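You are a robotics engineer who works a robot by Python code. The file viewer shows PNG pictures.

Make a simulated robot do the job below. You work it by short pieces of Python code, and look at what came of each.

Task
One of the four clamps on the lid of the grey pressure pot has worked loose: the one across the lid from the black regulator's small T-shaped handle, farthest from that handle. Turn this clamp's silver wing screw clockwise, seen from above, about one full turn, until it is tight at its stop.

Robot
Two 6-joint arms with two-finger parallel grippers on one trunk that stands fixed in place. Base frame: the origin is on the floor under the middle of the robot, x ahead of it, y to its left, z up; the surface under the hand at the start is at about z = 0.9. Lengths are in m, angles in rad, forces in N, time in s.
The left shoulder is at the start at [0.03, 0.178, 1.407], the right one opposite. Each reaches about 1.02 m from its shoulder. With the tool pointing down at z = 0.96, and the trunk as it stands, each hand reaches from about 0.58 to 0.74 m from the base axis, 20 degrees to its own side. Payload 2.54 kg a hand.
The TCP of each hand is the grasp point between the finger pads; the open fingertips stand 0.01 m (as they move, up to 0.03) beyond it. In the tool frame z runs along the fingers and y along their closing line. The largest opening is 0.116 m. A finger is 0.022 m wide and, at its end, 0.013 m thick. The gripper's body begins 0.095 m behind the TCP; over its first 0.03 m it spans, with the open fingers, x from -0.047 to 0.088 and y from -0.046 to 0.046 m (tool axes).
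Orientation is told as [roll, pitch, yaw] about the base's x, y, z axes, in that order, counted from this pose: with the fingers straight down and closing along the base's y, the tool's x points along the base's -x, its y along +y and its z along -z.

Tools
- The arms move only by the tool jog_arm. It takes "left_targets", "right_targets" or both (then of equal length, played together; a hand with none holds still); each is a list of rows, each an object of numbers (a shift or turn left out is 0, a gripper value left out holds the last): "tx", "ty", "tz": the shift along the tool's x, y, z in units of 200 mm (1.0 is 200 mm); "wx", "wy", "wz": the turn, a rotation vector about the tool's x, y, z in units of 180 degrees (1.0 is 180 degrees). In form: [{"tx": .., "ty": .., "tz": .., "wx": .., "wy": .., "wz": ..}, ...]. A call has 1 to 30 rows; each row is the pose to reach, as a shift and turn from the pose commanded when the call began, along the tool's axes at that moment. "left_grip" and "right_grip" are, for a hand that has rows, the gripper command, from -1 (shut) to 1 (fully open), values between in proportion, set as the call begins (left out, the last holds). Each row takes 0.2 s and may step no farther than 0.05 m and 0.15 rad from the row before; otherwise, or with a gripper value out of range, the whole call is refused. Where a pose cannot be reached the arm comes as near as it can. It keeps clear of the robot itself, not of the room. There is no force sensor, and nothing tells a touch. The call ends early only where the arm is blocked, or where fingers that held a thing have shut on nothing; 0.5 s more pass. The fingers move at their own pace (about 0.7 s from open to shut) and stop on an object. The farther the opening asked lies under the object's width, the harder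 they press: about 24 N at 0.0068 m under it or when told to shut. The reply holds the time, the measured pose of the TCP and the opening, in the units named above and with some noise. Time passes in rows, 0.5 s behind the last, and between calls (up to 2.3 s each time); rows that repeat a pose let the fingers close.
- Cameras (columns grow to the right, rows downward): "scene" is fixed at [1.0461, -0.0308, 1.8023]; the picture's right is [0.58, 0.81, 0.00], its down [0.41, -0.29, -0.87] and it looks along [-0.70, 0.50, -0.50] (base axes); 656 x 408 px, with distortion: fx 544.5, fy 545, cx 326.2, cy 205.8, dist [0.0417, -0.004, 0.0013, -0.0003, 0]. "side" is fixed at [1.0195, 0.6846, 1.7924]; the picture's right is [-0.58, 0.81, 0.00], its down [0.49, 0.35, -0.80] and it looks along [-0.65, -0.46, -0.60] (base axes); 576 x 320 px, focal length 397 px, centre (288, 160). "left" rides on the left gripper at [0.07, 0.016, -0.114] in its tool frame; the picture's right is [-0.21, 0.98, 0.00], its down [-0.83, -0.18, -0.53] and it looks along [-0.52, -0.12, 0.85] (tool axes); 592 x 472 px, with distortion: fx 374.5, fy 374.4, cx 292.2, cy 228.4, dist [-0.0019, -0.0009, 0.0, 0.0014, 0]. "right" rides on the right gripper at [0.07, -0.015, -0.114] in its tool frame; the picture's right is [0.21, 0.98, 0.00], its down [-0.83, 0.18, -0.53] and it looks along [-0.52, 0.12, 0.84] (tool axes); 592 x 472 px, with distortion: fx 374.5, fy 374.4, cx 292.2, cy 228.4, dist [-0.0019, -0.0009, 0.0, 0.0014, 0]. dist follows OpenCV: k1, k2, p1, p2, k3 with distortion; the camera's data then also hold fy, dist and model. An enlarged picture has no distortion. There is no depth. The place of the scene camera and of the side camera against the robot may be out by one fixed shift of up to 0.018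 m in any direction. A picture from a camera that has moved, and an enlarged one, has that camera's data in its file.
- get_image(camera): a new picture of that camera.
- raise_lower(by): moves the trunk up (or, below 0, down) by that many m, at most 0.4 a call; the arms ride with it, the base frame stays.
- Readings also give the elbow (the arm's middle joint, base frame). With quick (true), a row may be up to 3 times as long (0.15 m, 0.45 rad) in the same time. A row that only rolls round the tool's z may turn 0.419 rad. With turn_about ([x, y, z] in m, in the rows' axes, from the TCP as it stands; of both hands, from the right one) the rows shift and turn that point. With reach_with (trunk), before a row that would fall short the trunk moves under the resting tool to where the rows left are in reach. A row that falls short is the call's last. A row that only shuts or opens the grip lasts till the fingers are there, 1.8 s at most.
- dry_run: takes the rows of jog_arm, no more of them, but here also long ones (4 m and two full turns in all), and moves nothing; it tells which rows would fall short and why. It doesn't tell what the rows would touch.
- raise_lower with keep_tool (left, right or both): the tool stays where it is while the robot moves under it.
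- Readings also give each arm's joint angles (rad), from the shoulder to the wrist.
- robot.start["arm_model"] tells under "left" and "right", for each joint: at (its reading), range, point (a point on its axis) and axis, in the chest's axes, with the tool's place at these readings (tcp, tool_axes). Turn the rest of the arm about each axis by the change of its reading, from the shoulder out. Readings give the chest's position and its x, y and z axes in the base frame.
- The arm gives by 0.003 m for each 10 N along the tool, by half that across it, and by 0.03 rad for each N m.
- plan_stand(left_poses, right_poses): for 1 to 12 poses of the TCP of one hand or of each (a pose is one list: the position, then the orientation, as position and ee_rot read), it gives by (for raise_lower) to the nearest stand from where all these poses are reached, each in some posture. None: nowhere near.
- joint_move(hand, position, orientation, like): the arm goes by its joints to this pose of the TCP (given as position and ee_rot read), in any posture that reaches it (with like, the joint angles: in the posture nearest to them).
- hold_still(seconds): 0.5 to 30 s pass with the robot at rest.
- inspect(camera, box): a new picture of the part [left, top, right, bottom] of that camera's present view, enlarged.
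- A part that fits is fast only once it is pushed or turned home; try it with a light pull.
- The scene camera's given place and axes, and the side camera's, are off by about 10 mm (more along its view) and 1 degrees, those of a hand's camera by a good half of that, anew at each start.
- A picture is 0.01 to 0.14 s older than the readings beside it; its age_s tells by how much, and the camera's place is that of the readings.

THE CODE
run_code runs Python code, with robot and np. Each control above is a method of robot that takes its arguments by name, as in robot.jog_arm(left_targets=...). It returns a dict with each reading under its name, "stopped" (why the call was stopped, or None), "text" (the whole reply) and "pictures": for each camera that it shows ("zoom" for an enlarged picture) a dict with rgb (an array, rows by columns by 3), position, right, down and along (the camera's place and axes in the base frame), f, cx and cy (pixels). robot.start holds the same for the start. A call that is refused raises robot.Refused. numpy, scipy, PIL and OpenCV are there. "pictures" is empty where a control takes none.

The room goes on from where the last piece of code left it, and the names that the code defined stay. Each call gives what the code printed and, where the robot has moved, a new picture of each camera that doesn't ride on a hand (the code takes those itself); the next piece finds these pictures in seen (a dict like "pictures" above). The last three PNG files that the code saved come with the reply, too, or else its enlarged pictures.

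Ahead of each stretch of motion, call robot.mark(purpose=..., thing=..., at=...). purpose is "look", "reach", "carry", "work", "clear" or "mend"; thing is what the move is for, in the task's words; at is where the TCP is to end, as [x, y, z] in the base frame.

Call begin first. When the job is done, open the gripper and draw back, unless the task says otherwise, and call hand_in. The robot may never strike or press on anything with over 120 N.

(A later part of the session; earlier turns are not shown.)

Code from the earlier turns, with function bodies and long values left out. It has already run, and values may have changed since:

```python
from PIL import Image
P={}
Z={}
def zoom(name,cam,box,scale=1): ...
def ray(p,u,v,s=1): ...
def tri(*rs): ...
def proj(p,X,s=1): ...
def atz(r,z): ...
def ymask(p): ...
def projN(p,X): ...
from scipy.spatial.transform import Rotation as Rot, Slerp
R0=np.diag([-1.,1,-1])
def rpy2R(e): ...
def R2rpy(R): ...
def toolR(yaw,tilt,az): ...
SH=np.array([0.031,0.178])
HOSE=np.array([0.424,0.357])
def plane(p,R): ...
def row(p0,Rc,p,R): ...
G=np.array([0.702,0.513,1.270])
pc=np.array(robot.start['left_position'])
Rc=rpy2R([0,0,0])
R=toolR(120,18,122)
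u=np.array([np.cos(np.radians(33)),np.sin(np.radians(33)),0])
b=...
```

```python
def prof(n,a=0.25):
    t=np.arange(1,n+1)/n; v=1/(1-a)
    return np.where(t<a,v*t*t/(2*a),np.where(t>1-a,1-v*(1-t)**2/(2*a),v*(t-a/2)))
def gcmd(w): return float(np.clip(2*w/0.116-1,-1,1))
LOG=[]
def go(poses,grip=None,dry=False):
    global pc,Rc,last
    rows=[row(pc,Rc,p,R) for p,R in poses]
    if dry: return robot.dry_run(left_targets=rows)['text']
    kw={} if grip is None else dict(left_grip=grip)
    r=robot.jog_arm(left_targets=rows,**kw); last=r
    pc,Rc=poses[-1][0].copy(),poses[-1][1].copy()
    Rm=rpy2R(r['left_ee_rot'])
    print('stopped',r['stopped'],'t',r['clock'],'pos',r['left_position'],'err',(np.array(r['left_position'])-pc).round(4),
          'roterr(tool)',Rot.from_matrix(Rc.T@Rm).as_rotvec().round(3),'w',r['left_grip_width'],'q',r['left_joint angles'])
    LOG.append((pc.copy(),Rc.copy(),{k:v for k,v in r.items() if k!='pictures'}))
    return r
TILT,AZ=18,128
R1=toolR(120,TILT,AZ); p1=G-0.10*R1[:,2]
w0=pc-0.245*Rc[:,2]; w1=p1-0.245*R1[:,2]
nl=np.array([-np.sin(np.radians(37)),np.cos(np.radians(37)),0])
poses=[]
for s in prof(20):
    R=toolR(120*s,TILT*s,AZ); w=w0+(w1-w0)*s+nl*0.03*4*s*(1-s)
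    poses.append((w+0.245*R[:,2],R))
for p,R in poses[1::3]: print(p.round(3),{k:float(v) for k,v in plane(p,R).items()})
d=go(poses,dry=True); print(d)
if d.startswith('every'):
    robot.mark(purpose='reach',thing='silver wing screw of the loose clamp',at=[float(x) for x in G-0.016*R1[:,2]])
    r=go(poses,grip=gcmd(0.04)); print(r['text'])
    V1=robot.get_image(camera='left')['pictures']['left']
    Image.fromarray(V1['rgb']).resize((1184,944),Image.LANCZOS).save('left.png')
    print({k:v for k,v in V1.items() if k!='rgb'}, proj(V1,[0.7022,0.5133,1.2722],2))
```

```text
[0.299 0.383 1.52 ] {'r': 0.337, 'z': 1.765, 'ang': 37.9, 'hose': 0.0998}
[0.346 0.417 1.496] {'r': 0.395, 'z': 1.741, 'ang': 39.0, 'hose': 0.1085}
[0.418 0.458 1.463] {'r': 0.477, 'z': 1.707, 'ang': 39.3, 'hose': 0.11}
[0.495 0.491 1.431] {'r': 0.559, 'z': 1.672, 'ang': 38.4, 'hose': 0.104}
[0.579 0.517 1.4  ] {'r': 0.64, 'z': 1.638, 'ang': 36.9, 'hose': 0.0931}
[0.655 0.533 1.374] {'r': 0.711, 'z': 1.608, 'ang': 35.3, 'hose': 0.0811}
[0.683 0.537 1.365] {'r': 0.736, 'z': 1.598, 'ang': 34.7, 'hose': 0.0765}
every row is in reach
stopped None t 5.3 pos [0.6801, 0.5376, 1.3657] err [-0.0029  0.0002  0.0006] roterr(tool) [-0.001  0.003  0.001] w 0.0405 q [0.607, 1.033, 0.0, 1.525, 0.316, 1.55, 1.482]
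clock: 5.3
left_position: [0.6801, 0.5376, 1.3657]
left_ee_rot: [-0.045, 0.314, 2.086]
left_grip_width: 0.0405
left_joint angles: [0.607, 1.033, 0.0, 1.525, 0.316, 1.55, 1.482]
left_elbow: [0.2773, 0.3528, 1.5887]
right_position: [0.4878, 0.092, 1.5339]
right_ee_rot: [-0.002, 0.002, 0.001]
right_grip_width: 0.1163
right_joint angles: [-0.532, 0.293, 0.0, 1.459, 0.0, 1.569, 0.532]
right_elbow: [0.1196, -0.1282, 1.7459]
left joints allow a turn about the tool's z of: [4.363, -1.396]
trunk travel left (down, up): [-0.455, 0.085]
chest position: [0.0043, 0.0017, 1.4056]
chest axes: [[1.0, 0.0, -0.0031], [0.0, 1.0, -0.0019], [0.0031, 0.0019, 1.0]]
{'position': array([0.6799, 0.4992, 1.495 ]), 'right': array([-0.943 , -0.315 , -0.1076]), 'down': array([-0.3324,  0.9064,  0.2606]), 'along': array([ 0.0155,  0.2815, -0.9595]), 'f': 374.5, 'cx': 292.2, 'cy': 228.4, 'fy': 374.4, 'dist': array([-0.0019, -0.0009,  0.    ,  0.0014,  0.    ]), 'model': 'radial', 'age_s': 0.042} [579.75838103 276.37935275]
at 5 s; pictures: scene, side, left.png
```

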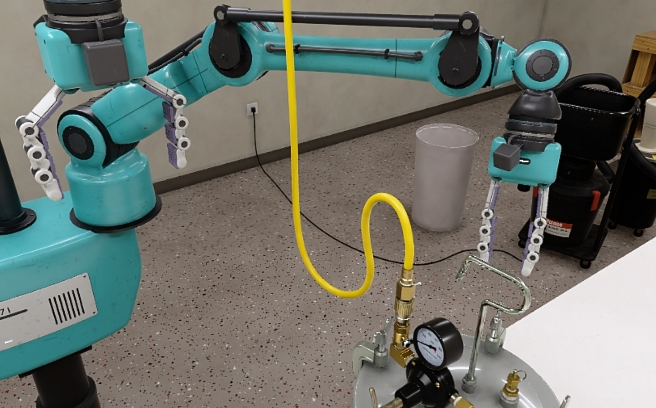

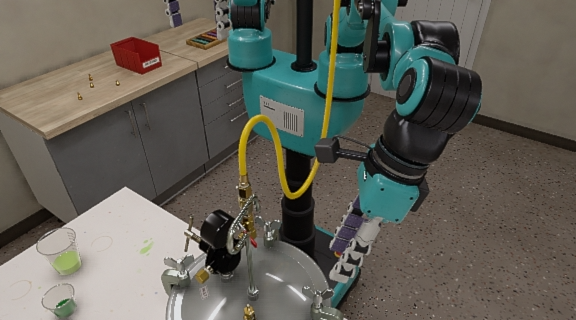

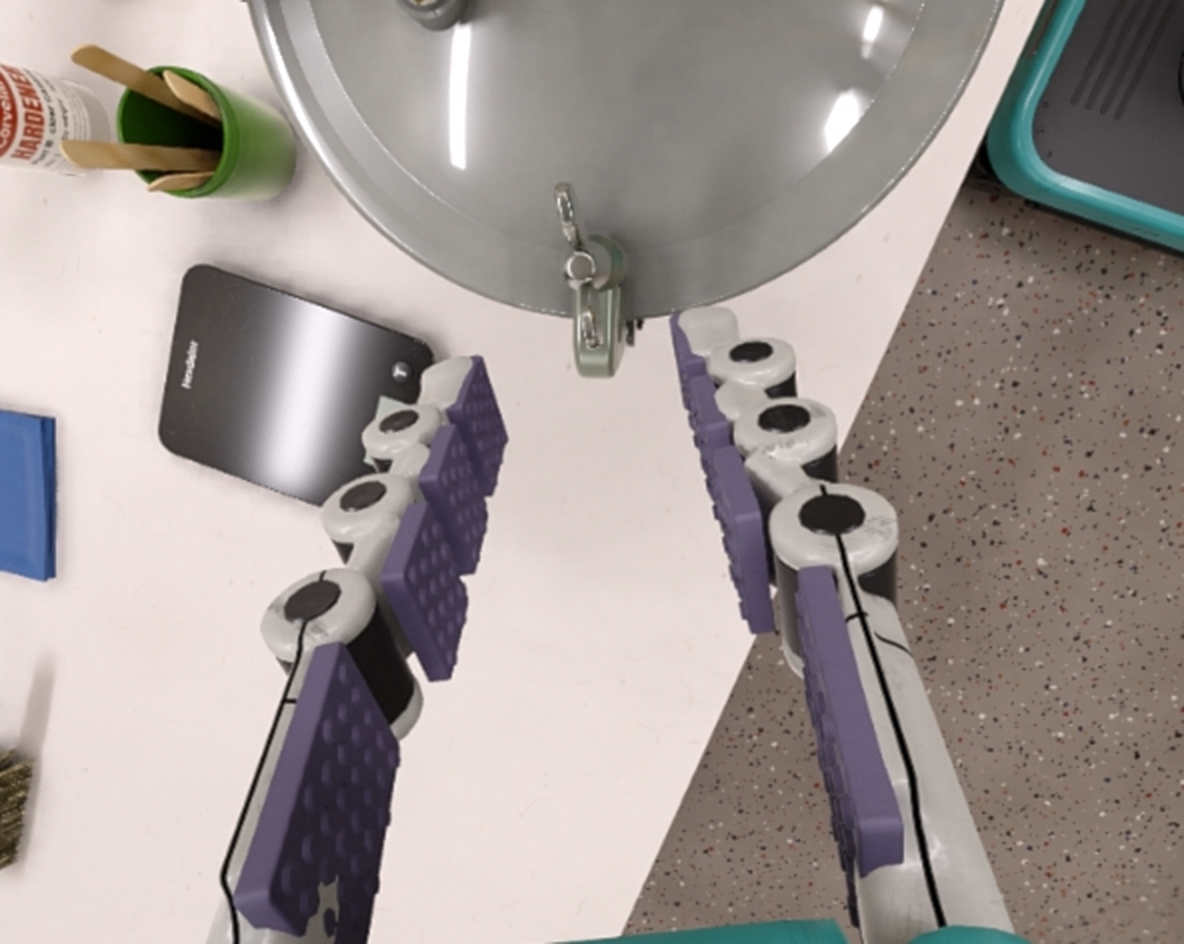

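```python
zoom('sd4','side',[300,0,480,100],2)
zoom('sc4','scene',[190,0,510,200],2)
zoom('l4','left',[205,80,395,232],2)
```

```text
sd4 (576, 320) {'position': array([1.0195, 0.6846, 1.7924]), 'right': array([-0.5811,  0.8138,  0.    ]), 'down': array([ 0.4895,  0.3495, -0.7989]), 'along': array([-0.6501, -0.4642, -0.6015]), 'f': 1271.3, 'cx': -38.4, 'cy': 512.0, 'age_s': 0.12}
sc4 (656, 412) {'position': array([ 1.0461, -0.0308,  1.8023]), 'right': array([0.583 , 0.8125, 0.    ]), 'down': array([ 0.4069, -0.292 , -0.8655]), 'along': array([-0.7032,  0.5046, -0.5009]), 'f': 1120.3, 'cx': 279.3, 'cy': 422.3, 'age_s': 0.065}
l4 (592, 476) {'position': array([0.6799, 0.4992, 1.495 ]), 'right': array([-0.943 , -0.315 , -0.1076]), 'down': array([-0.3324,  0.9064,  0.2606]), 'along': array([ 0.0155,  0.2815, -0.9595]), 'f': 1166.5, 'cx': 272.1, 'cy': 463.8, 'age_s': 0.042}
at 5 s; pictures: sd4.png, sc4.png, l4.png
```

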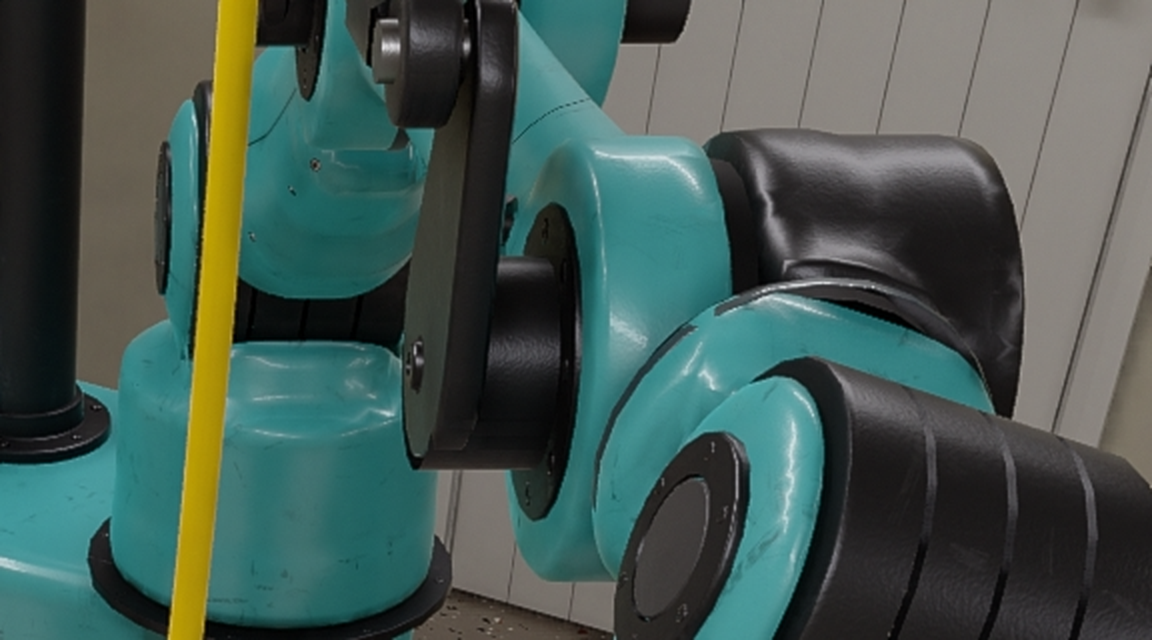

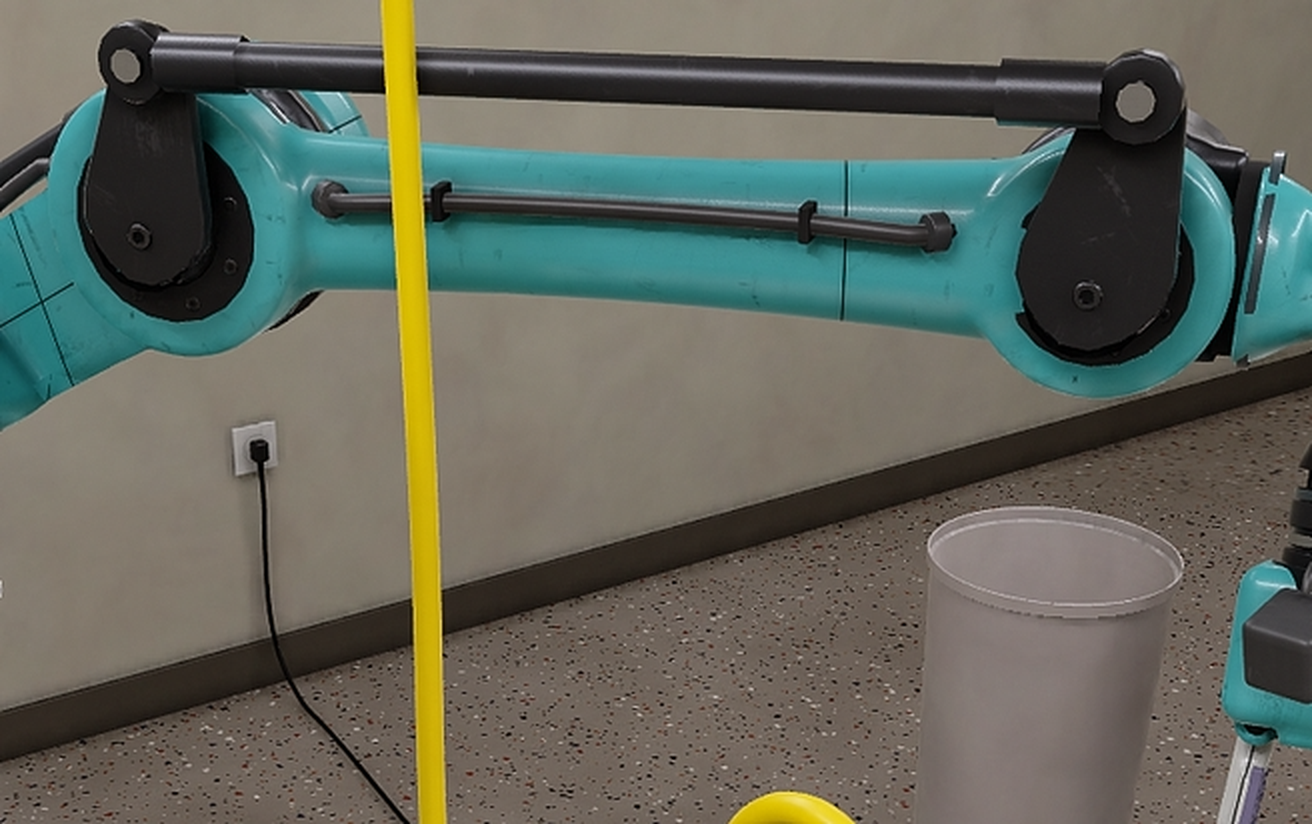

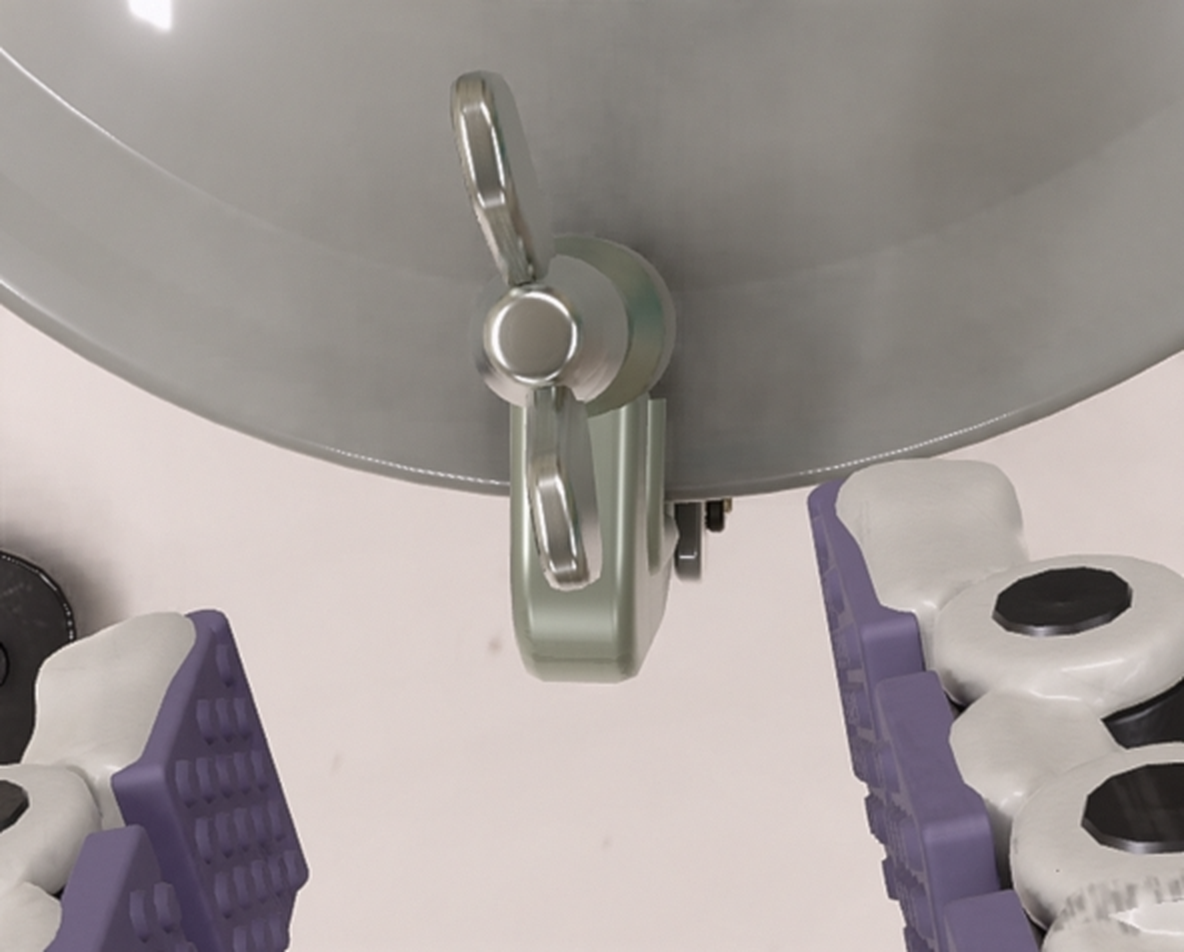

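```python
zoom('sd5','side',[260,240,404,320],2)
zoom('sc5','scene',[420,240,611,360],2)
zoom('l5','left',[230,85,355,185],2)
```

```text
sd5 (576, 320) {'position': array([1.0195, 0.6846, 1.7924]), 'right': array([-0.5811,  0.8138,  0.    ]), 'down': array([ 0.4895,  0.3495, -0.7989]), 'along': array([-0.6501, -0.4642, -0.6015]), 'f': 1589.1, 'cx': 112.0, 'cy': -320.0, 'age_s': 0.12}
sc5 (656, 412) {'position': array([ 1.0461, -0.0308,  1.8023]), 'right': array([0.583 , 0.8125, 0.    ]), 'down': array([ 0.4069, -0.292 , -0.8655]), 'along': array([-0.7032,  0.5046, -0.5009]), 'f': 1873.3, 'cx': -317.3, 'cy': -115.6, 'age_s': 0.065}
l5 (592, 476) {'position': array([0.6799, 0.4992, 1.495 ]), 'right': array([-0.943 , -0.315 , -0.1076]), 'down': array([-0.3324,  0.9064,  0.2606]), 'along': array([ 0.0155,  0.2815, -0.9595]), 'f': 1772.6, 'cx': 294.9, 'cy': 680.5, 'age_s': 0.042}
at 5 s; pictures: sd5.png, sc5.png, l5.png
```

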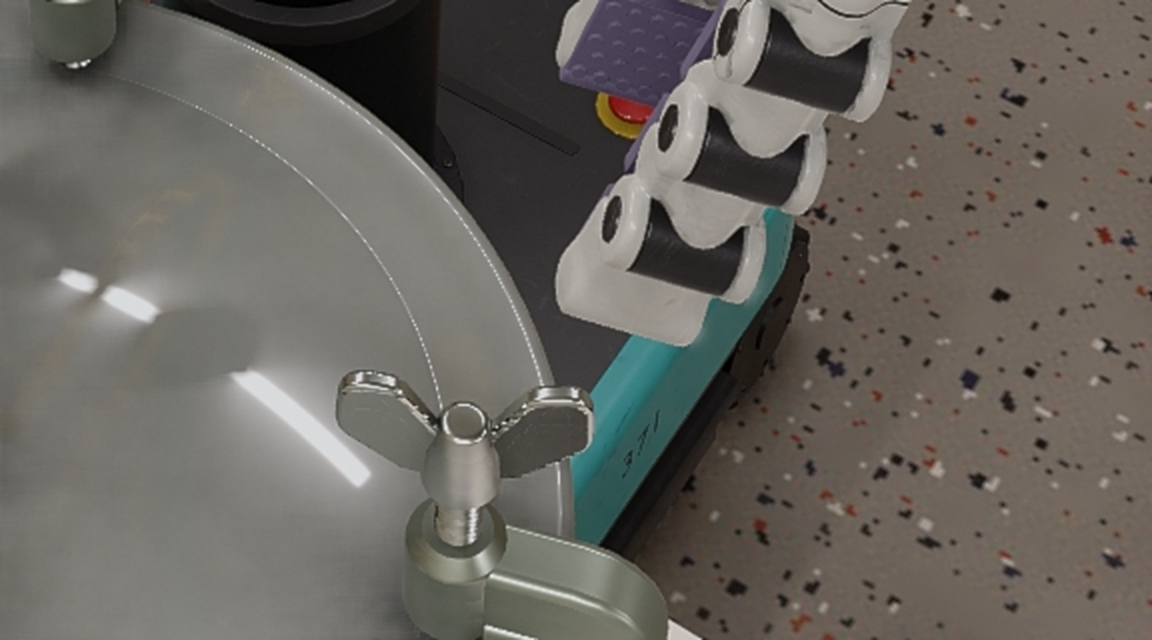

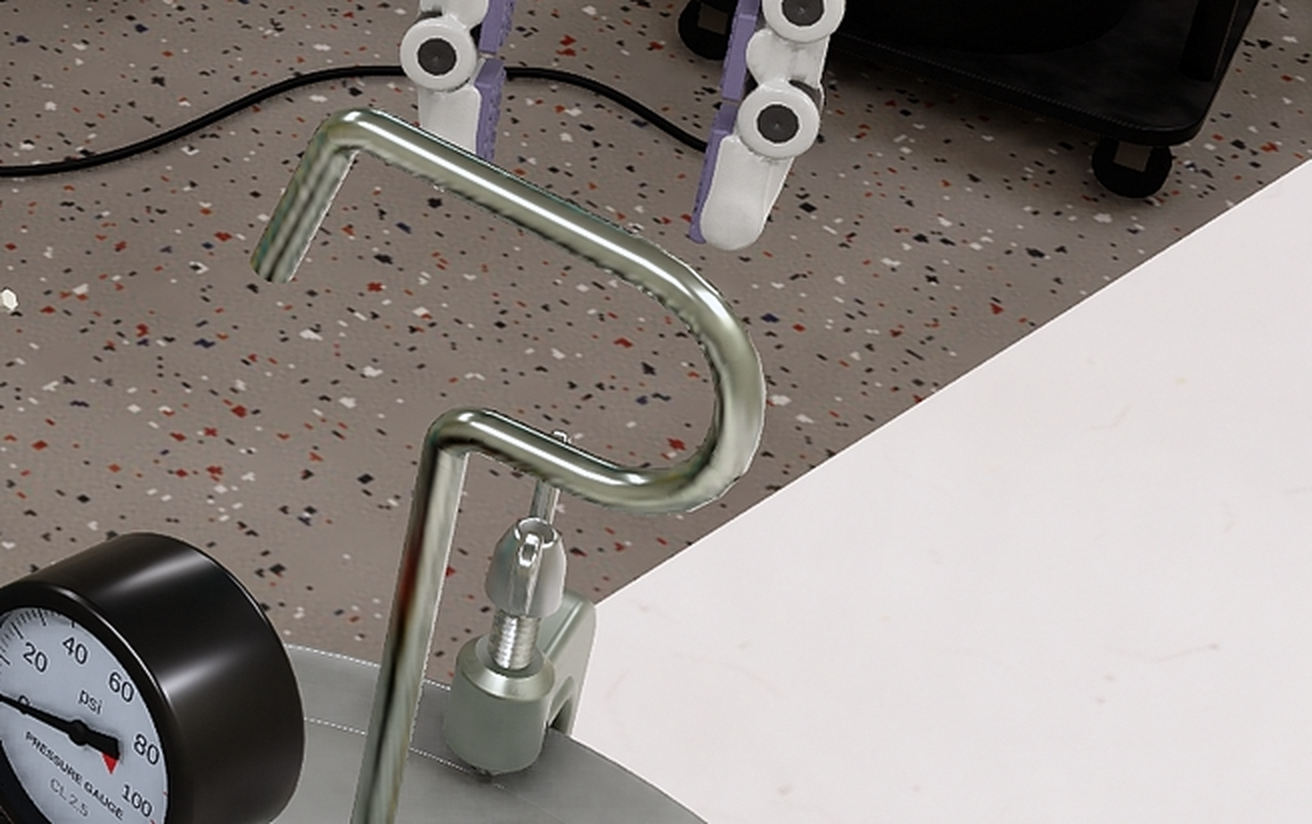

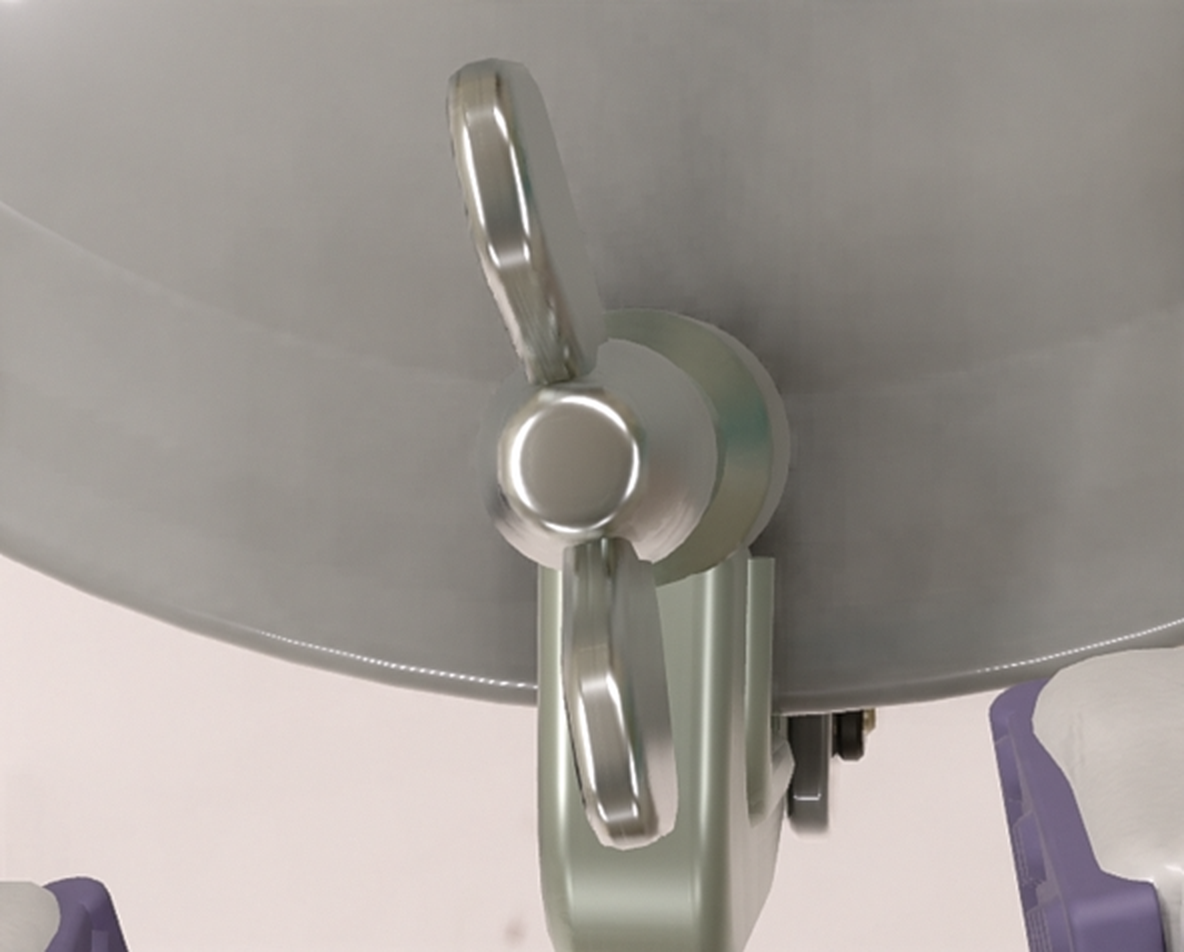

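```python
rs=[robot.get_image(camera='left') for i in range(6)]
print(rs[0].keys())
print([r['pictures']['left']['position'] for r in rs])
SH=np.array([0.032,0.1786])
ang=0.607; ur=np.array([np.cos(ang),np.sin(ang)]); nr=np.array([np.sin(ang),-np.cos(ang)])
def armc(X): return round(float((X[:2]-SH)@ur),4),round(float((X[:2]-SH)@nr),4),float(X[2])
X,e=tri(ray(Z['sd4'],376,51,2),ray(Z['sc4'],1135,101,2)); print('pin',X,e,armc(X))
for name,u in [('ring outer',398),('ring inner',465)]:
    print(name,armc(atz(ray(Z['sd4'],u,51,2),X[2])))
X,e=tri(ray(Z['sd4'],410,366,2),ray(Z['sc4'],1088,296,2)); print('crank bolt',X,e,armc(X))
# hose in these pictures
def hosept(us,vs,uc):
    best=None
    for vc in np.arange(0,800,2.):
        uu=np.interp(vc,[0,400,820],[398,419,433])
        X,e=tri(ray(Z['sd4'],us,vs,2),ray(Z['sc4'],uu,vc,2))
        if best is None or e[0]<best[1]: best=(X,e[0])
    return best[0]
for us,vs in [(238,5),(215,320),(186,630)]:
    X=hosept(us,vs,0); print('hose',X,armc(X))
print('shoulder axis proj',proj(Z['sd4'],[SH[0],SH[1],1.30],2),proj(Z['sd4'],[SH[0],SH[1],1.244],2))
pm=np.array(last['left_position']);Rm=rpy2R(last['left_ee_rot'])
def tool(X): return (Rm.T@(X-pm)).round(4)
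X,e=tri(ray(Z['sd5'],611,219,2),ray(Z['sc5'],777,123,2),ray(V1,399,421,2)); print('last knuckle',X,e,tool(X))
X,e=tri(ray(Z['sd5'],611,219,2),ray(Z['sc5'],777,123,2)); print('last knuckle fixed cams',X,e,tool(X))
X,e=tri(ray(Z['sc5'],436,57,2),ray(Z['l4'],1062,598,2)); print('other knuckle',X,e,tool(X))
X,e=tri(ray(Z['sc5'],692,240,2),ray(Z['l4'],222,612,2)); print('pad corner -y',X,e,tool(X))
X,e=tri(ray(Z['sd5'],562,80,2),ray(Z['l4'],811,487,2)); print('pad corner +y',X,e,tool(X))
X,e=tri(ray(Z['l5'],575,459,2),ray(Z['sd2'],540,250,2),ray(Z['sc2'],643,240,2)); print('hub',X,e,tool(X))
X,e=tri(ray(Z['sd2'],540,250,2),ray(Z['sc2'],643,240,2)); print('hub fixed cams',X,e,tool(X))
X,e=tri(ray(Z['l5'],575,459,2),ray(Z['l2'],637,741,2)); print('hub hand cam',X,e,tool(X))
a=atz(ray(Z['l5'],478,105,2),1.283);b=atz(ray(Z['l5'],618,800,2),1.283);print(a,b,(a+b)/2,np.degrees(np.arctan2(*(b-a)[[1,0]])))
```

```text
dict_keys(['stopped', 'text', 'taken', 'pictures'])
[array([0.6799, 0.4992, 1.495 ]), array([0.6799, 0.4992, 1.495 ]), array([0.6799, 0.4992, 1.495 ]), array([0.6799, 0.4992, 1.495 ]), array([0.6799, 0.4992, 1.495 ]), array([0.6799, 0.4992, 1.495 ])]
pin [0.6073 0.4863 1.6646] [0.0016, 0.0016] (0.648, 0.0754, 1.6646)
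ring outer (0.6538, 0.0729, 1.6646)
ring inner (0.6536, 0.0614, 1.6646)
crank bolt [0.5928 0.4931 1.6042] [0.0013, 0.0013] (0.64, 0.0616, 1.6042)
hose [0.4223 0.357  1.6094] (0.4223, 0.0761, 1.6094)
hose [0.4236 0.3576 1.5268] (0.4237, 0.0763, 1.5268)
hose [0.4257 0.3564 1.4317] (0.4248, 0.0785, 1.4317)
shoulder axis proj [274.95653221 446.09351138] [265.15168119 556.50415251]
last knuckle [0.7165 0.5441 1.3714] [0.001, 0.0031, 0.0037] [ 0.0134 -0.0349 -0.0001]
last knuckle fixed cams [0.7181 0.5458 1.3734] [0.0002, 0.0002] [ 0.0134 -0.0372 -0.0021]
other knuckle [0.6629 0.5095 1.3729] [0.0007, 0.0007] [ 0.0174  0.0287 -0.0032]
pad corner -y [0.7111 0.5319 1.346 ] [0.0028, 0.0028] [ 0.0132 -0.023   0.026 ]
pad corner +y [0.6747 0.5116 1.3424] [0.0015, 0.0015] [0.0118 0.0188 0.0275]
hub [0.7033 0.5127 1.2747] [0.0025, 0.0012, 0.0018] [ 0.0034 -0.0036  0.097 ]
hub fixed cams [0.704  0.5141 1.2752] [0.0005, 0.0005] [ 0.0027 -0.0049  0.0963]
hub hand cam [0.7027 0.5112 1.2696] [0.0005, 0.0005] [ 0.0028 -0.0021  0.1021]
[0.7129 0.4932 1.283 ] [0.6928 0.5279 1.283 ] [0.70285 0.51055 1.283  ] 120.08159867341344
at 5 s; pictures: none, as the robot has not moved
```

```python
def hosecols(p,vs,u0,u1):
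    rgb=p['rgb'].astype(float); y=np.clip((rgb[...,0]+rgb[...,1])/2-rgb[...,2]-50,0,60)*(rgb[...,0]>120)
    return [round(float((y[v:v+4,u0:u1].sum(0)*np.arange(u0,u1)).sum()/max(1e-6,y[v:v+4,u0:u1].sum())),2) for v in vs]
def hosecheck():
    for c,u0,u1,vs in [('scene',275,310,[0,20,60,120,200]),('side',315,350,[0,20,60,100,125])]:
        p=robot.get_image(camera=c)['pictures'][c]
        print(c,hosecols(P[c],vs,u0,u1),hosecols(p,vs,u0,u1))
hosecheck()
zoom('sc6','scene',[240,0,340,63],2)
zoom('sd6','side',[315,0,405,50],2)
```

```text
scene [286.58, 287.46, 289.61, 292.86, 295.35] [286.33, 287.42, 289.78, 292.84, 295.35]
side [336.44, 335.42, 331.93, 328.15, 324.83] [336.4, 334.92, 331.94, 328.07, 324.84]
sc6 (656, 412) {'position': array([ 1.0461, -0.0308,  1.8023]), 'right': array([0.583 , 0.8125, 0.    ]), 'down': array([ 0.4069, -0.292 , -0.8655]), 'along': array([-0.7032,  0.5046, -0.5009]), 'f': 3583.6, 'cx': 565.3, 'cy': 1347.6, 'age_s': 0.065}
sd6 (576, 320) {'position': array([1.0195, 0.6846, 1.7924]), 'right': array([-0.5811,  0.8138,  0.    ]), 'down': array([ 0.4895,  0.3495, -0.7989]), 'along': array([-0.6501, -0.4642, -0.6015]), 'f': 2542.5, 'cx': -172.8, 'cy': 1024.0, 'age_s': 0.12}
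at 5 s; pictures: sc6.png, sd6.png
```

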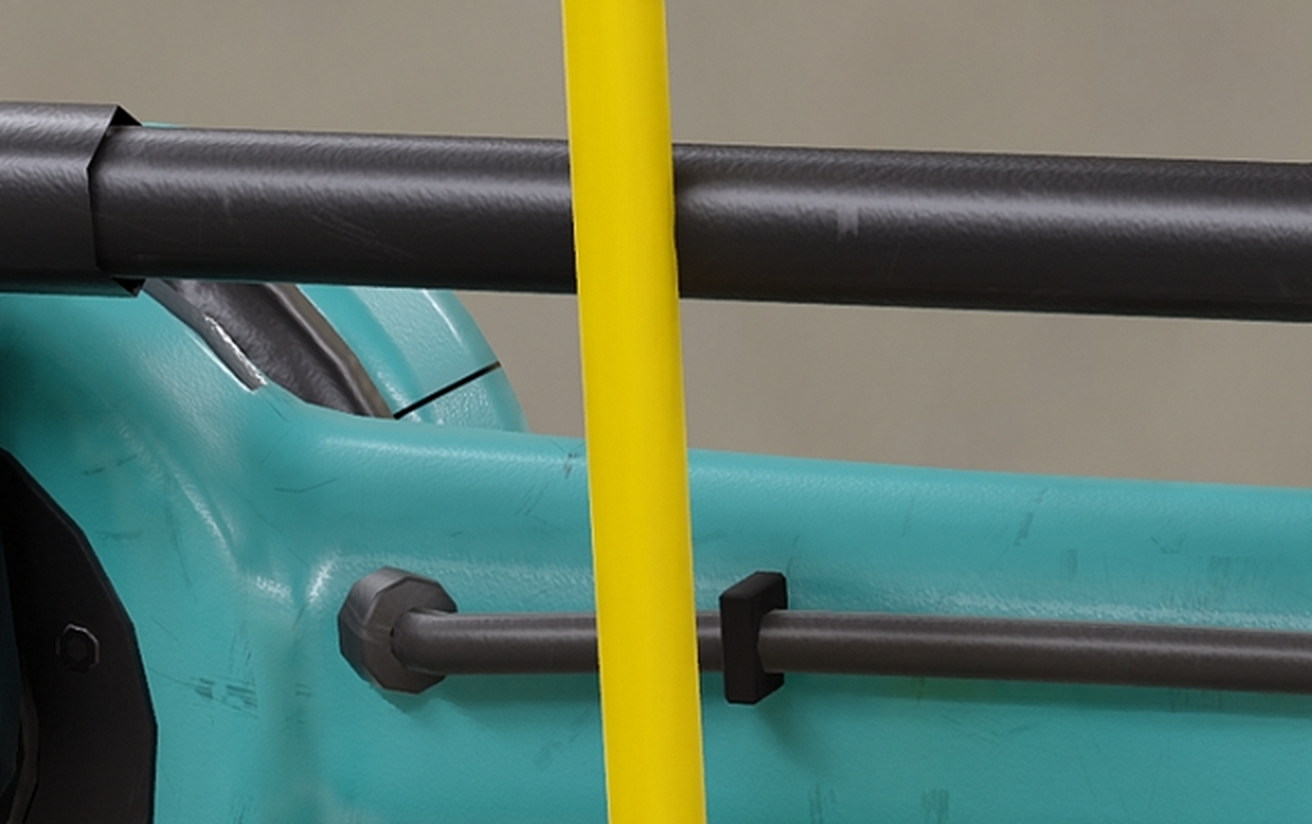

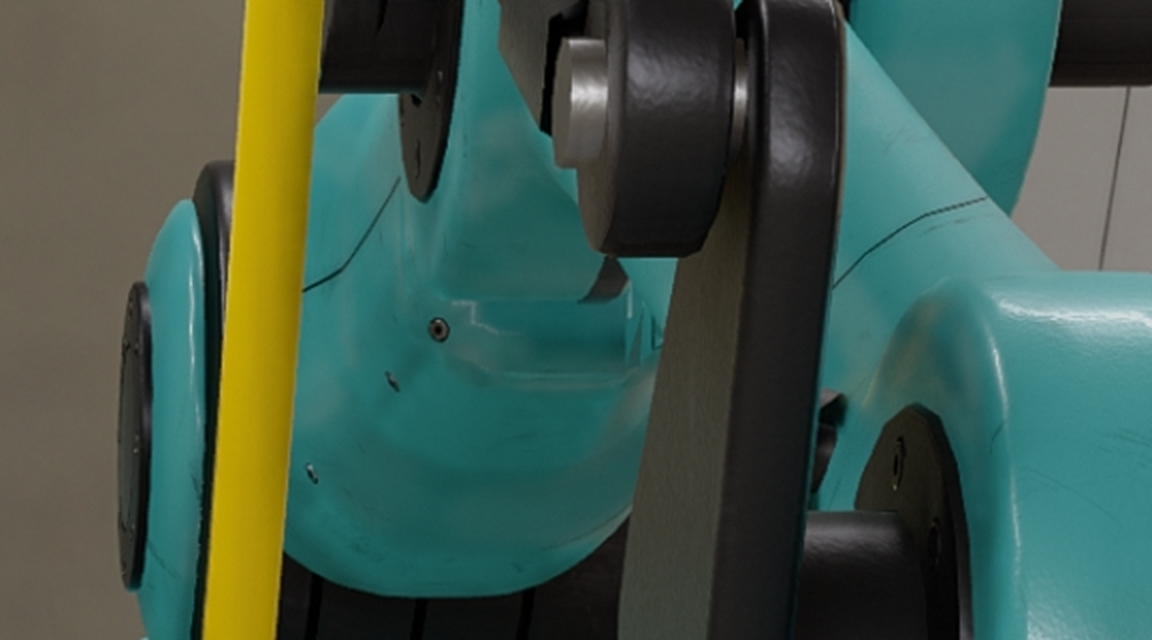

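```python
from scipy.optimize import least_squares
def nrm(p,u,v,s=2):
    o,d=ray(p,u,v,s); return np.array([d@p['right'],d@p['down']])/(d@p['along'])
def camR(p):
    U,_,Vt=np.linalg.svd(np.stack([p['right'],p['down'],p['along']],1)); return U@Vt
Tp={0:(np.array([0.2901,0.3767,1.5246]),rpy2R([0.001,0.001,0])),1:(pm.copy(),Rm.copy()),'r':(np.array([0.488,0.092,1.5339]),rpy2R([-0.002,0.002,0.001]))}
for k,p in [(0,P['left']),(1,V1)]:
    print(Tp[k][1].T@(p['position']-Tp[k][0]),(Tp[k][1].T@camR(p)).round(4).T.tolist())
mt=np.array([0.07,0.0155,-0.114]); mR=Rot.from_matrix([Tp[0][1].T@camR(P['left']),Tp[1][1].T@camR(V1)]).mean().as_matrix()
OBS=[] # (camera, normalised xy, point)
def ob(cam,p,uv,pt,s=2,w=1): OBS.append((cam,nrm(p,*uv,s),pt,w))
for nm,a,b,c in [('hub',(637,741),(540,250),(643,240))]:
    ob(0,Z['l2'],a,nm);ob('side',Z['sd2'],b,nm);ob('scene',Z['sc2'],c,nm)
ob(1,Z['l5'],(575,459),'hub')
for nm,a,b,c in [('hb',(300,226),(283,255),(328,338)),('nc',(205,163),(317,99),(114,227)),('bend',(341,418),(271,124),(366,155))]:
    ob(0,Z['l1'],a,nm,1,.25);ob('side',Z['sd1'],b,nm,1,.25);ob('scene',Z['sc1'],c,nm,1,.25)
def kn(cam,p,T,sx,sy,d):
    for k,uv in d.items(): ob(cam,p,uv,(T,sx,sy,k),2,0.5 if cam not in('side','scene') else 1)
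kn(1,V1,1,1,-1,{3:(399,421),2:(362,495),1:(311,601)}); kn(1,V1,1,1,1,{3:(751,351),2:(783,418),1:(832,515)})
kn('scene',Z['sc5'],1,1,-1,{3:(777,123),2:(803,6)}); kn('scene',Z['sc5'],1,1,1,{3:(436,57)})
kn('side',Z['sd5'],1,1,-1,{3:(611,219),2:(668,127),1:(729,33)})
kn(0,P['left'],0,1,-1,{3:(167,519),2:(83,621)}); kn(0,P['left'],0,1,1,{3:(1031,356),2:(1136,439)})
kn('scene',Z['sc3'],0,-1,-1,{1:(861,205),2:(869,271),3:(876,334)}); kn('scene',Z['sc3'],0,-1,1,{1:(1191,153),2:(1190,214),3:(1190,273)})
kn('side',Z['sd3'],0,-1,-1,{2:(686,20),3:(682,80)}); kn('side',Z['sd3'],0,-1,1,{1:(1039,14),2:(1023,81),3:(1010,146)})
kn('scene',Z['sc3'],'r',-1,-1,{1:(118,523),2:(148,617),3:(176,706)}); kn('scene',Z['sc3'],'r',-1,1,{1:(708,404),2:(716,490),3:(724,572)})
kn('side',Z['sd3'],'r',-1,1,{2:(87,61),3:(95,124)})
WID={0:0.116,1:0.0405,'r':0.116}
PT0={'hub':[0.702,0.512,1.272],'hb':[.74,.418,1.242],'nc':[.63,.3625,1.27],'bend':[.743,.417,1.374]}
def solve():
    keys=list(Tp); pk=list(PT0)
    def unpack(x):
        i=0;o={}
        for n,k in [('m',6),('scene',6),('side',6),('f',3)]+[(('T',t),6) for t in keys]+[(('z',w),1) for w in sorted(set(WID.values()))]+[(p,3) for p in pk]:
            o[n]=x[i:i+k];i+=k
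        return o,i
    def pose(o,t): return Tp[t][0]+o['T',t][:3],Tp[t][1]@Rot.from_rotvec(o['T',t][3:]).as_matrix()
    def res(x):
        o,_=unpack(x); r=[]
        C={c:(P[c]['position']+o[c][:3],camR(P[c])@Rot.from_rotvec(o[c][3:]).as_matrix()) for c in['scene','side']}
        TT={t:pose(o,t) for t in keys}; mRR=mR@Rot.from_rotvec(o['m'][3:]).as_matrix()
        for t in keys:
            p,R=TT[t]; C[t]=(p+R@(mt+o['m'][:3]),R@mRR)
        for cam,xy,pt,w in OBS:
            if isinstance(pt,str): X=np.array(PT0[pt])+o[pt]
            else:
                T,sx,sy,k=pt; p,R=TT[T]
                X=p+R@np.array([sx*(0.014+o['f'][0]),sy*(WID[T]/2+0.0115+o['f'][1]),o['z',WID[T]][0]-(3-k)*(0.0255+o['f'][2])])
            d=C[cam][1].T@(X-C[cam][0]); r+=list((d[:2]/d[2]-xy)/0.001*w)
        r+=list(o['m'][:3]/0.003)+list(o['m'][3:]/0.007)
        for c in['scene','side']: r+=list(o[c][:3]/0.01)+list(o[c][3:]/0.012)
        for t in keys: r+=list(o['T',t][:3]/0.001)+list(o['T',t][3:]/0.003)
        return np.array(r)
    n=unpack(np.zeros(300))[1]; s=least_squares(res,np.zeros(n),x_scale=0.003)
    o,_=unpack(s.x); sd,_=unpack(np.sqrt(np.diag(np.linalg.pinv(s.jac.T@s.jac))))
    print('rms',np.sqrt(np.mean(s.fun**2)))
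    for k in o: print(k,o[k].round(4),sd[k].round(4))
    return o
SOL=solve(); HUB=np.array(PT0['hub'])+SOL['hub']; print(HUB,tool(HUB))
def fix(p,c):
    q=dict(p); R=camR(P[c])@Rot.from_rotvec(SOL[c][3:]).as_matrix()
    q.update(position=P[c]['position']+SOL[c][:3],right=R[:,0],down=R[:,1],along=R[:,2]); return q
def fixh(p,pos,R):
    q=dict(p); Rr=R@mR@Rot.from_rotvec(SOL['m'][3:]).as_matrix()
    q.update(position=pos+R@(mt+SOL['m'][:3]),right=Rr[:,0],down=Rr[:,1],along=Rr[:,2]); return q
l4=fixh(Z['l4'],pm+SOL['T',1][:3],Rm@Rot.from_rotvec(SOL['T',1][3:]).as_matrix())
X,e=tri(ray(fix(Z['sc5'],'scene'),692,240,2),ray(l4,222,612,2)); print('pad corner -y',e,tool(X))
X,e=tri(ray(fix(Z['sd5'],'side'),562,80,2),ray(l4,811,487,2)); print('pad corner +y',e,tool(X))
wd=np.array([np.cos(np.radians(120)),np.sin(np.radians(120)),0]); wn=np.array([np.cos(np.radians(30)),np.sin(np.radians(30)),0])
for uv in [(600,290),(668,222),(745,220),(768,240),(768,290),(700,330),(610,352)]:
    o,d=ray(fix(Z['sd2'],'side'),*uv,2); X=o+d*((HUB+0.002*wn-o)@wn)/(d@wn); print(round((X-HUB)@wd,4),round(X[2]-HUB[2],4))
for uv in [(604,238),(562,278),(543,335),(542,360),(700,300),(694,378),(484,505),(680,520),(735,365)]:
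    o,d=ray(fix(Z['sc2'],'scene'),*uv,2); X=o+d*((HUB-o)@wd)/(d@wd); print('hubprof',round((X-HUB)@wn,4),round(X[2]-HUB[2],4))
```

```text
[ 0.07061406  0.01491402 -0.11401459] [[-0.2148, 0.9767, 0.0023], [-0.8254, -0.1803, -0.5349], [-0.522, -0.1168, 0.8449]]
[ 0.07162415  0.01400563 -0.11343242] [[-0.2145, 0.9767, -0.0005], [-0.8255, -0.1815, -0.5344], [-0.5221, -0.1143, 0.8452]]
rms 0.7221736700120333
m [ 0.0002  0.0016 -0.0015  0.0048 -0.0074 -0.0008] [0.0014 0.0003 0.0026 0.003  0.0022 0.0013]
scene [-0.0054 -0.0042 -0.0107 -0.0015  0.0033 -0.0053] [0.0028 0.0028 0.003  0.0028 0.0044 0.0021]
side [-0.0029  0.0003 -0.0032 -0.0045 -0.0031  0.0085] [0.002  0.0026 0.0038 0.004  0.0036 0.0023]
f [-0.0032  0.0018 -0.001 ] [0.0013 0.0002 0.0002]
('T', 0) [-0.0008  0.0003 -0.0005  0.0011  0.0002  0.0002] [0.0008 0.0008 0.0008 0.0024 0.0027 0.0025]
('T', 1) [ 0.      0.0001  0.      0.0003 -0.0012  0.0005] [0.0009 0.0009 0.0009 0.0027 0.0028 0.003 ]
('T', 'r') [ 0.0008 -0.0004  0.0006 -0.0008  0.0009  0.0008] [0.0008 0.0008 0.0008 0.0025 0.003  0.0029]
('z', 0.0405) [0.0074] [0.0027]
('z', 0.116) [-0.0124] [0.0026]
hub [-0.0001 -0.001  -0.0064] [0.0011 0.0011 0.0028]
hb [ 0.0007 -0.0026 -0.0062] [0.0021 0.002  0.0035]
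nc [ 0.0003 -0.0021 -0.0062] [0.0021 0.0019 0.0034]
bend [-0.0009 -0.0026 -0.0051] [0.002  0.0018 0.0031]
[0.70193013 0.51101456 1.26561715] [ 0.0013 -0.0011  0.1058]
pad corner -y [0.0001, 0.0001] [ 0.0088 -0.0212  0.035 ]
pad corner +y [0.0002, 0.0002] [0.0092 0.0207 0.0343]
0.0069 -0.0035
0.0135 0.0094
0.0214 0.0108
0.024 0.0076
0.0246 -0.0012
0.0178 -0.0093
0.0085 -0.0146
hubprof -0.0035 -0.0008
hubprof -0.0067 -0.0075
hubprof -0.0074 -0.0158
hubprof -0.007 -0.0191
hubprof 0.0071 -0.0054
hubprof 0.0082 -0.0158
hubprof -0.0098 -0.0409
hubprof 0.0099 -0.0352
hubprof 0.0119 -0.0126
at 5 s; pictures: none, as the robot has not moved
```

```python
pc=pm.copy()
HUB=pc+Rc@np.array([0.0026,-0.001,0.1006]); print(HUB)
TILT,AZ=27,126
def work(yaw,lift=0):
    R=toolR(yaw,TILT,AZ); return HUB+np.array([0,0,-0.012+lift])-0.025*R[:,2],R
pf,Rf=work(120); print(pf,plane(pf,Rf),plane(pc,Rc))
pmid=pf+(pc-pf)*0.3
sl=Slerp([0,1],Rot.from_matrix([Rc,Rf]))
poses=[(pc+(pmid-pc)*s,sl(min(s,1)).as_matrix()) for s in prof(6)]
print([float(plane(*q)['hose']) for q in poses])
d=go(poses+[work(120),work(0),work(-125)],dry=True); print(d)
def look(name,box=[205,110,395,262]):
    zoom(name,'left',box,2)
if d.startswith('every'):
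    robot.mark(purpose='reach',thing='silver wing screw of the loose clamp',at=[float(x) for x in pf])
    r=go(poses)
    V2=robot.get_image(camera='left')['pictures']['left']
    look('l7'); zoom('sd7','side',[260,240,404,320],2); zoom('sc7','scene',[420,260,579,360],2); hosecheck()
```

```text
[0.70132339 0.51145603 1.27086235]
[0.69465216 0.52063818 1.28113751] {'r': np.float64(0.737), 'z': np.float64(1.499), 'ang': np.float64(35.9), 'hose': np.float64(0.0852)} {'r': np.float64(0.733), 'z': np.float64(1.599), 'ang': np.float64(34.8), 'hose': np.float64(0.0775)}
[0.0784, 0.0809, 0.0835, 0.086, 0.0882, 0.089]
left hand would fall short: row 9 (row 9: joint 6 at its end (1 is at the shoulder); short by 0.001 m and 0.471 rad; another posture of the arm reaches the last pose; with reach_with the robot looks for a place from which the rows are in reach)
at 5 s; pictures: scene, side
```

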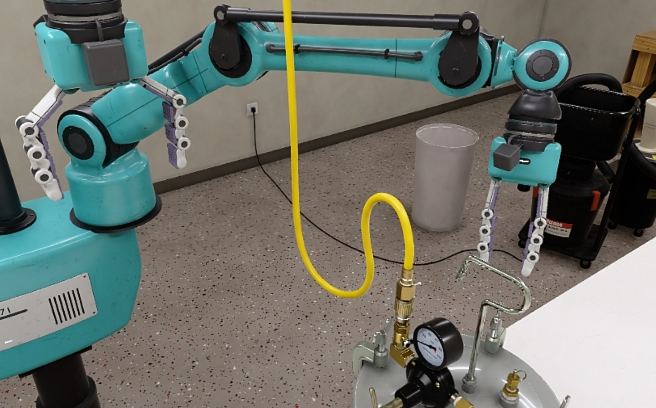

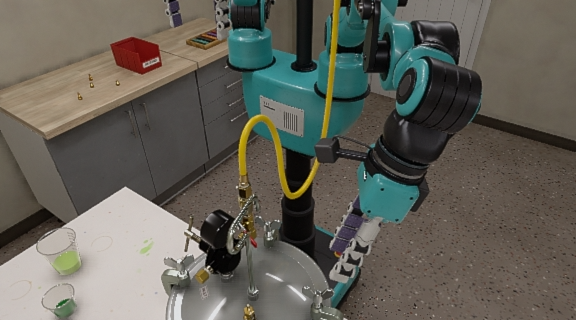

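```python
d=go(poses+[work(120),work(0)],dry=True); print(d)
if d.startswith('every'):
    robot.mark(purpose='reach',thing='silver wing screw of the loose clamp',at=[float(x) for x in pf])
    r=go(poses)
    V2=robot.get_image(camera='left')['pictures']['left']
    print(robot.dry_run(left_targets=[dict(wz=a/180) for a in range(20,251,23)])['text'])
    look('l7'); zoom('sd7','side',[260,240,404,320],2); zoom('sc7','scene',[420,260,579,360],2); hosecheck()
```

```text
every row is in reach
stopped None t 6.9 pos [0.6911, 0.5237, 1.3071] err [ 0.0008 -0.002   0.0006] roterr(tool) [ 0.001 -0.001 -0.   ] w 0.0405 q [0.632, 1.063, 0.0, 1.719, 0.469, 1.567, 1.463]
every row is in reach
l7 (592, 476) {'position': array([0.6782, 0.5037, 1.4402]), 'right': array([-0.9326, -0.3313, -0.1428]), 'down': array([-0.3479,  0.9307,  0.1128]), 'along': array([ 0.0955,  0.155 , -0.9833]), 'f': 1166.5, 'cx': 272.1, 'cy': 370.2, 'age_s': 0.021}
sd7 (576, 320) {'position': array([1.0195, 0.6846, 1.7924]), 'right': array([-0.5811,  0.8138,  0.    ]), 'down': array([ 0.4895,  0.3495, -0.7989]), 'along': array([-0.6501, -0.4642, -0.6015]), 'f': 1589.1, 'cx': 112.0, 'cy': -320.0, 'age_s': 0.066}
sc7 (656, 412) {'position': array([ 1.0461, -0.0308,  1.8023]), 'right': array([0.583 , 0.8125, 0.    ]), 'down': array([ 0.4069, -0.292 , -0.8655]), 'along': array([-0.7032,  0.5046, -0.5009]), 'f': 2248.6, 'cx': -382.1, 'cy': -221.2, 'age_s': 0.078}
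scene [286.58, 287.46, 289.61, 292.86, 295.35] [286.35, 287.38, 289.7, 292.84, 295.36]
side [336.44, 335.42, 331.93, 328.15, 324.83] [336.35, 335.08, 331.92, 328.05, 324.83]
at 7 s; pictures: scene, side, l7.png, sd7.png, sc7.png
```

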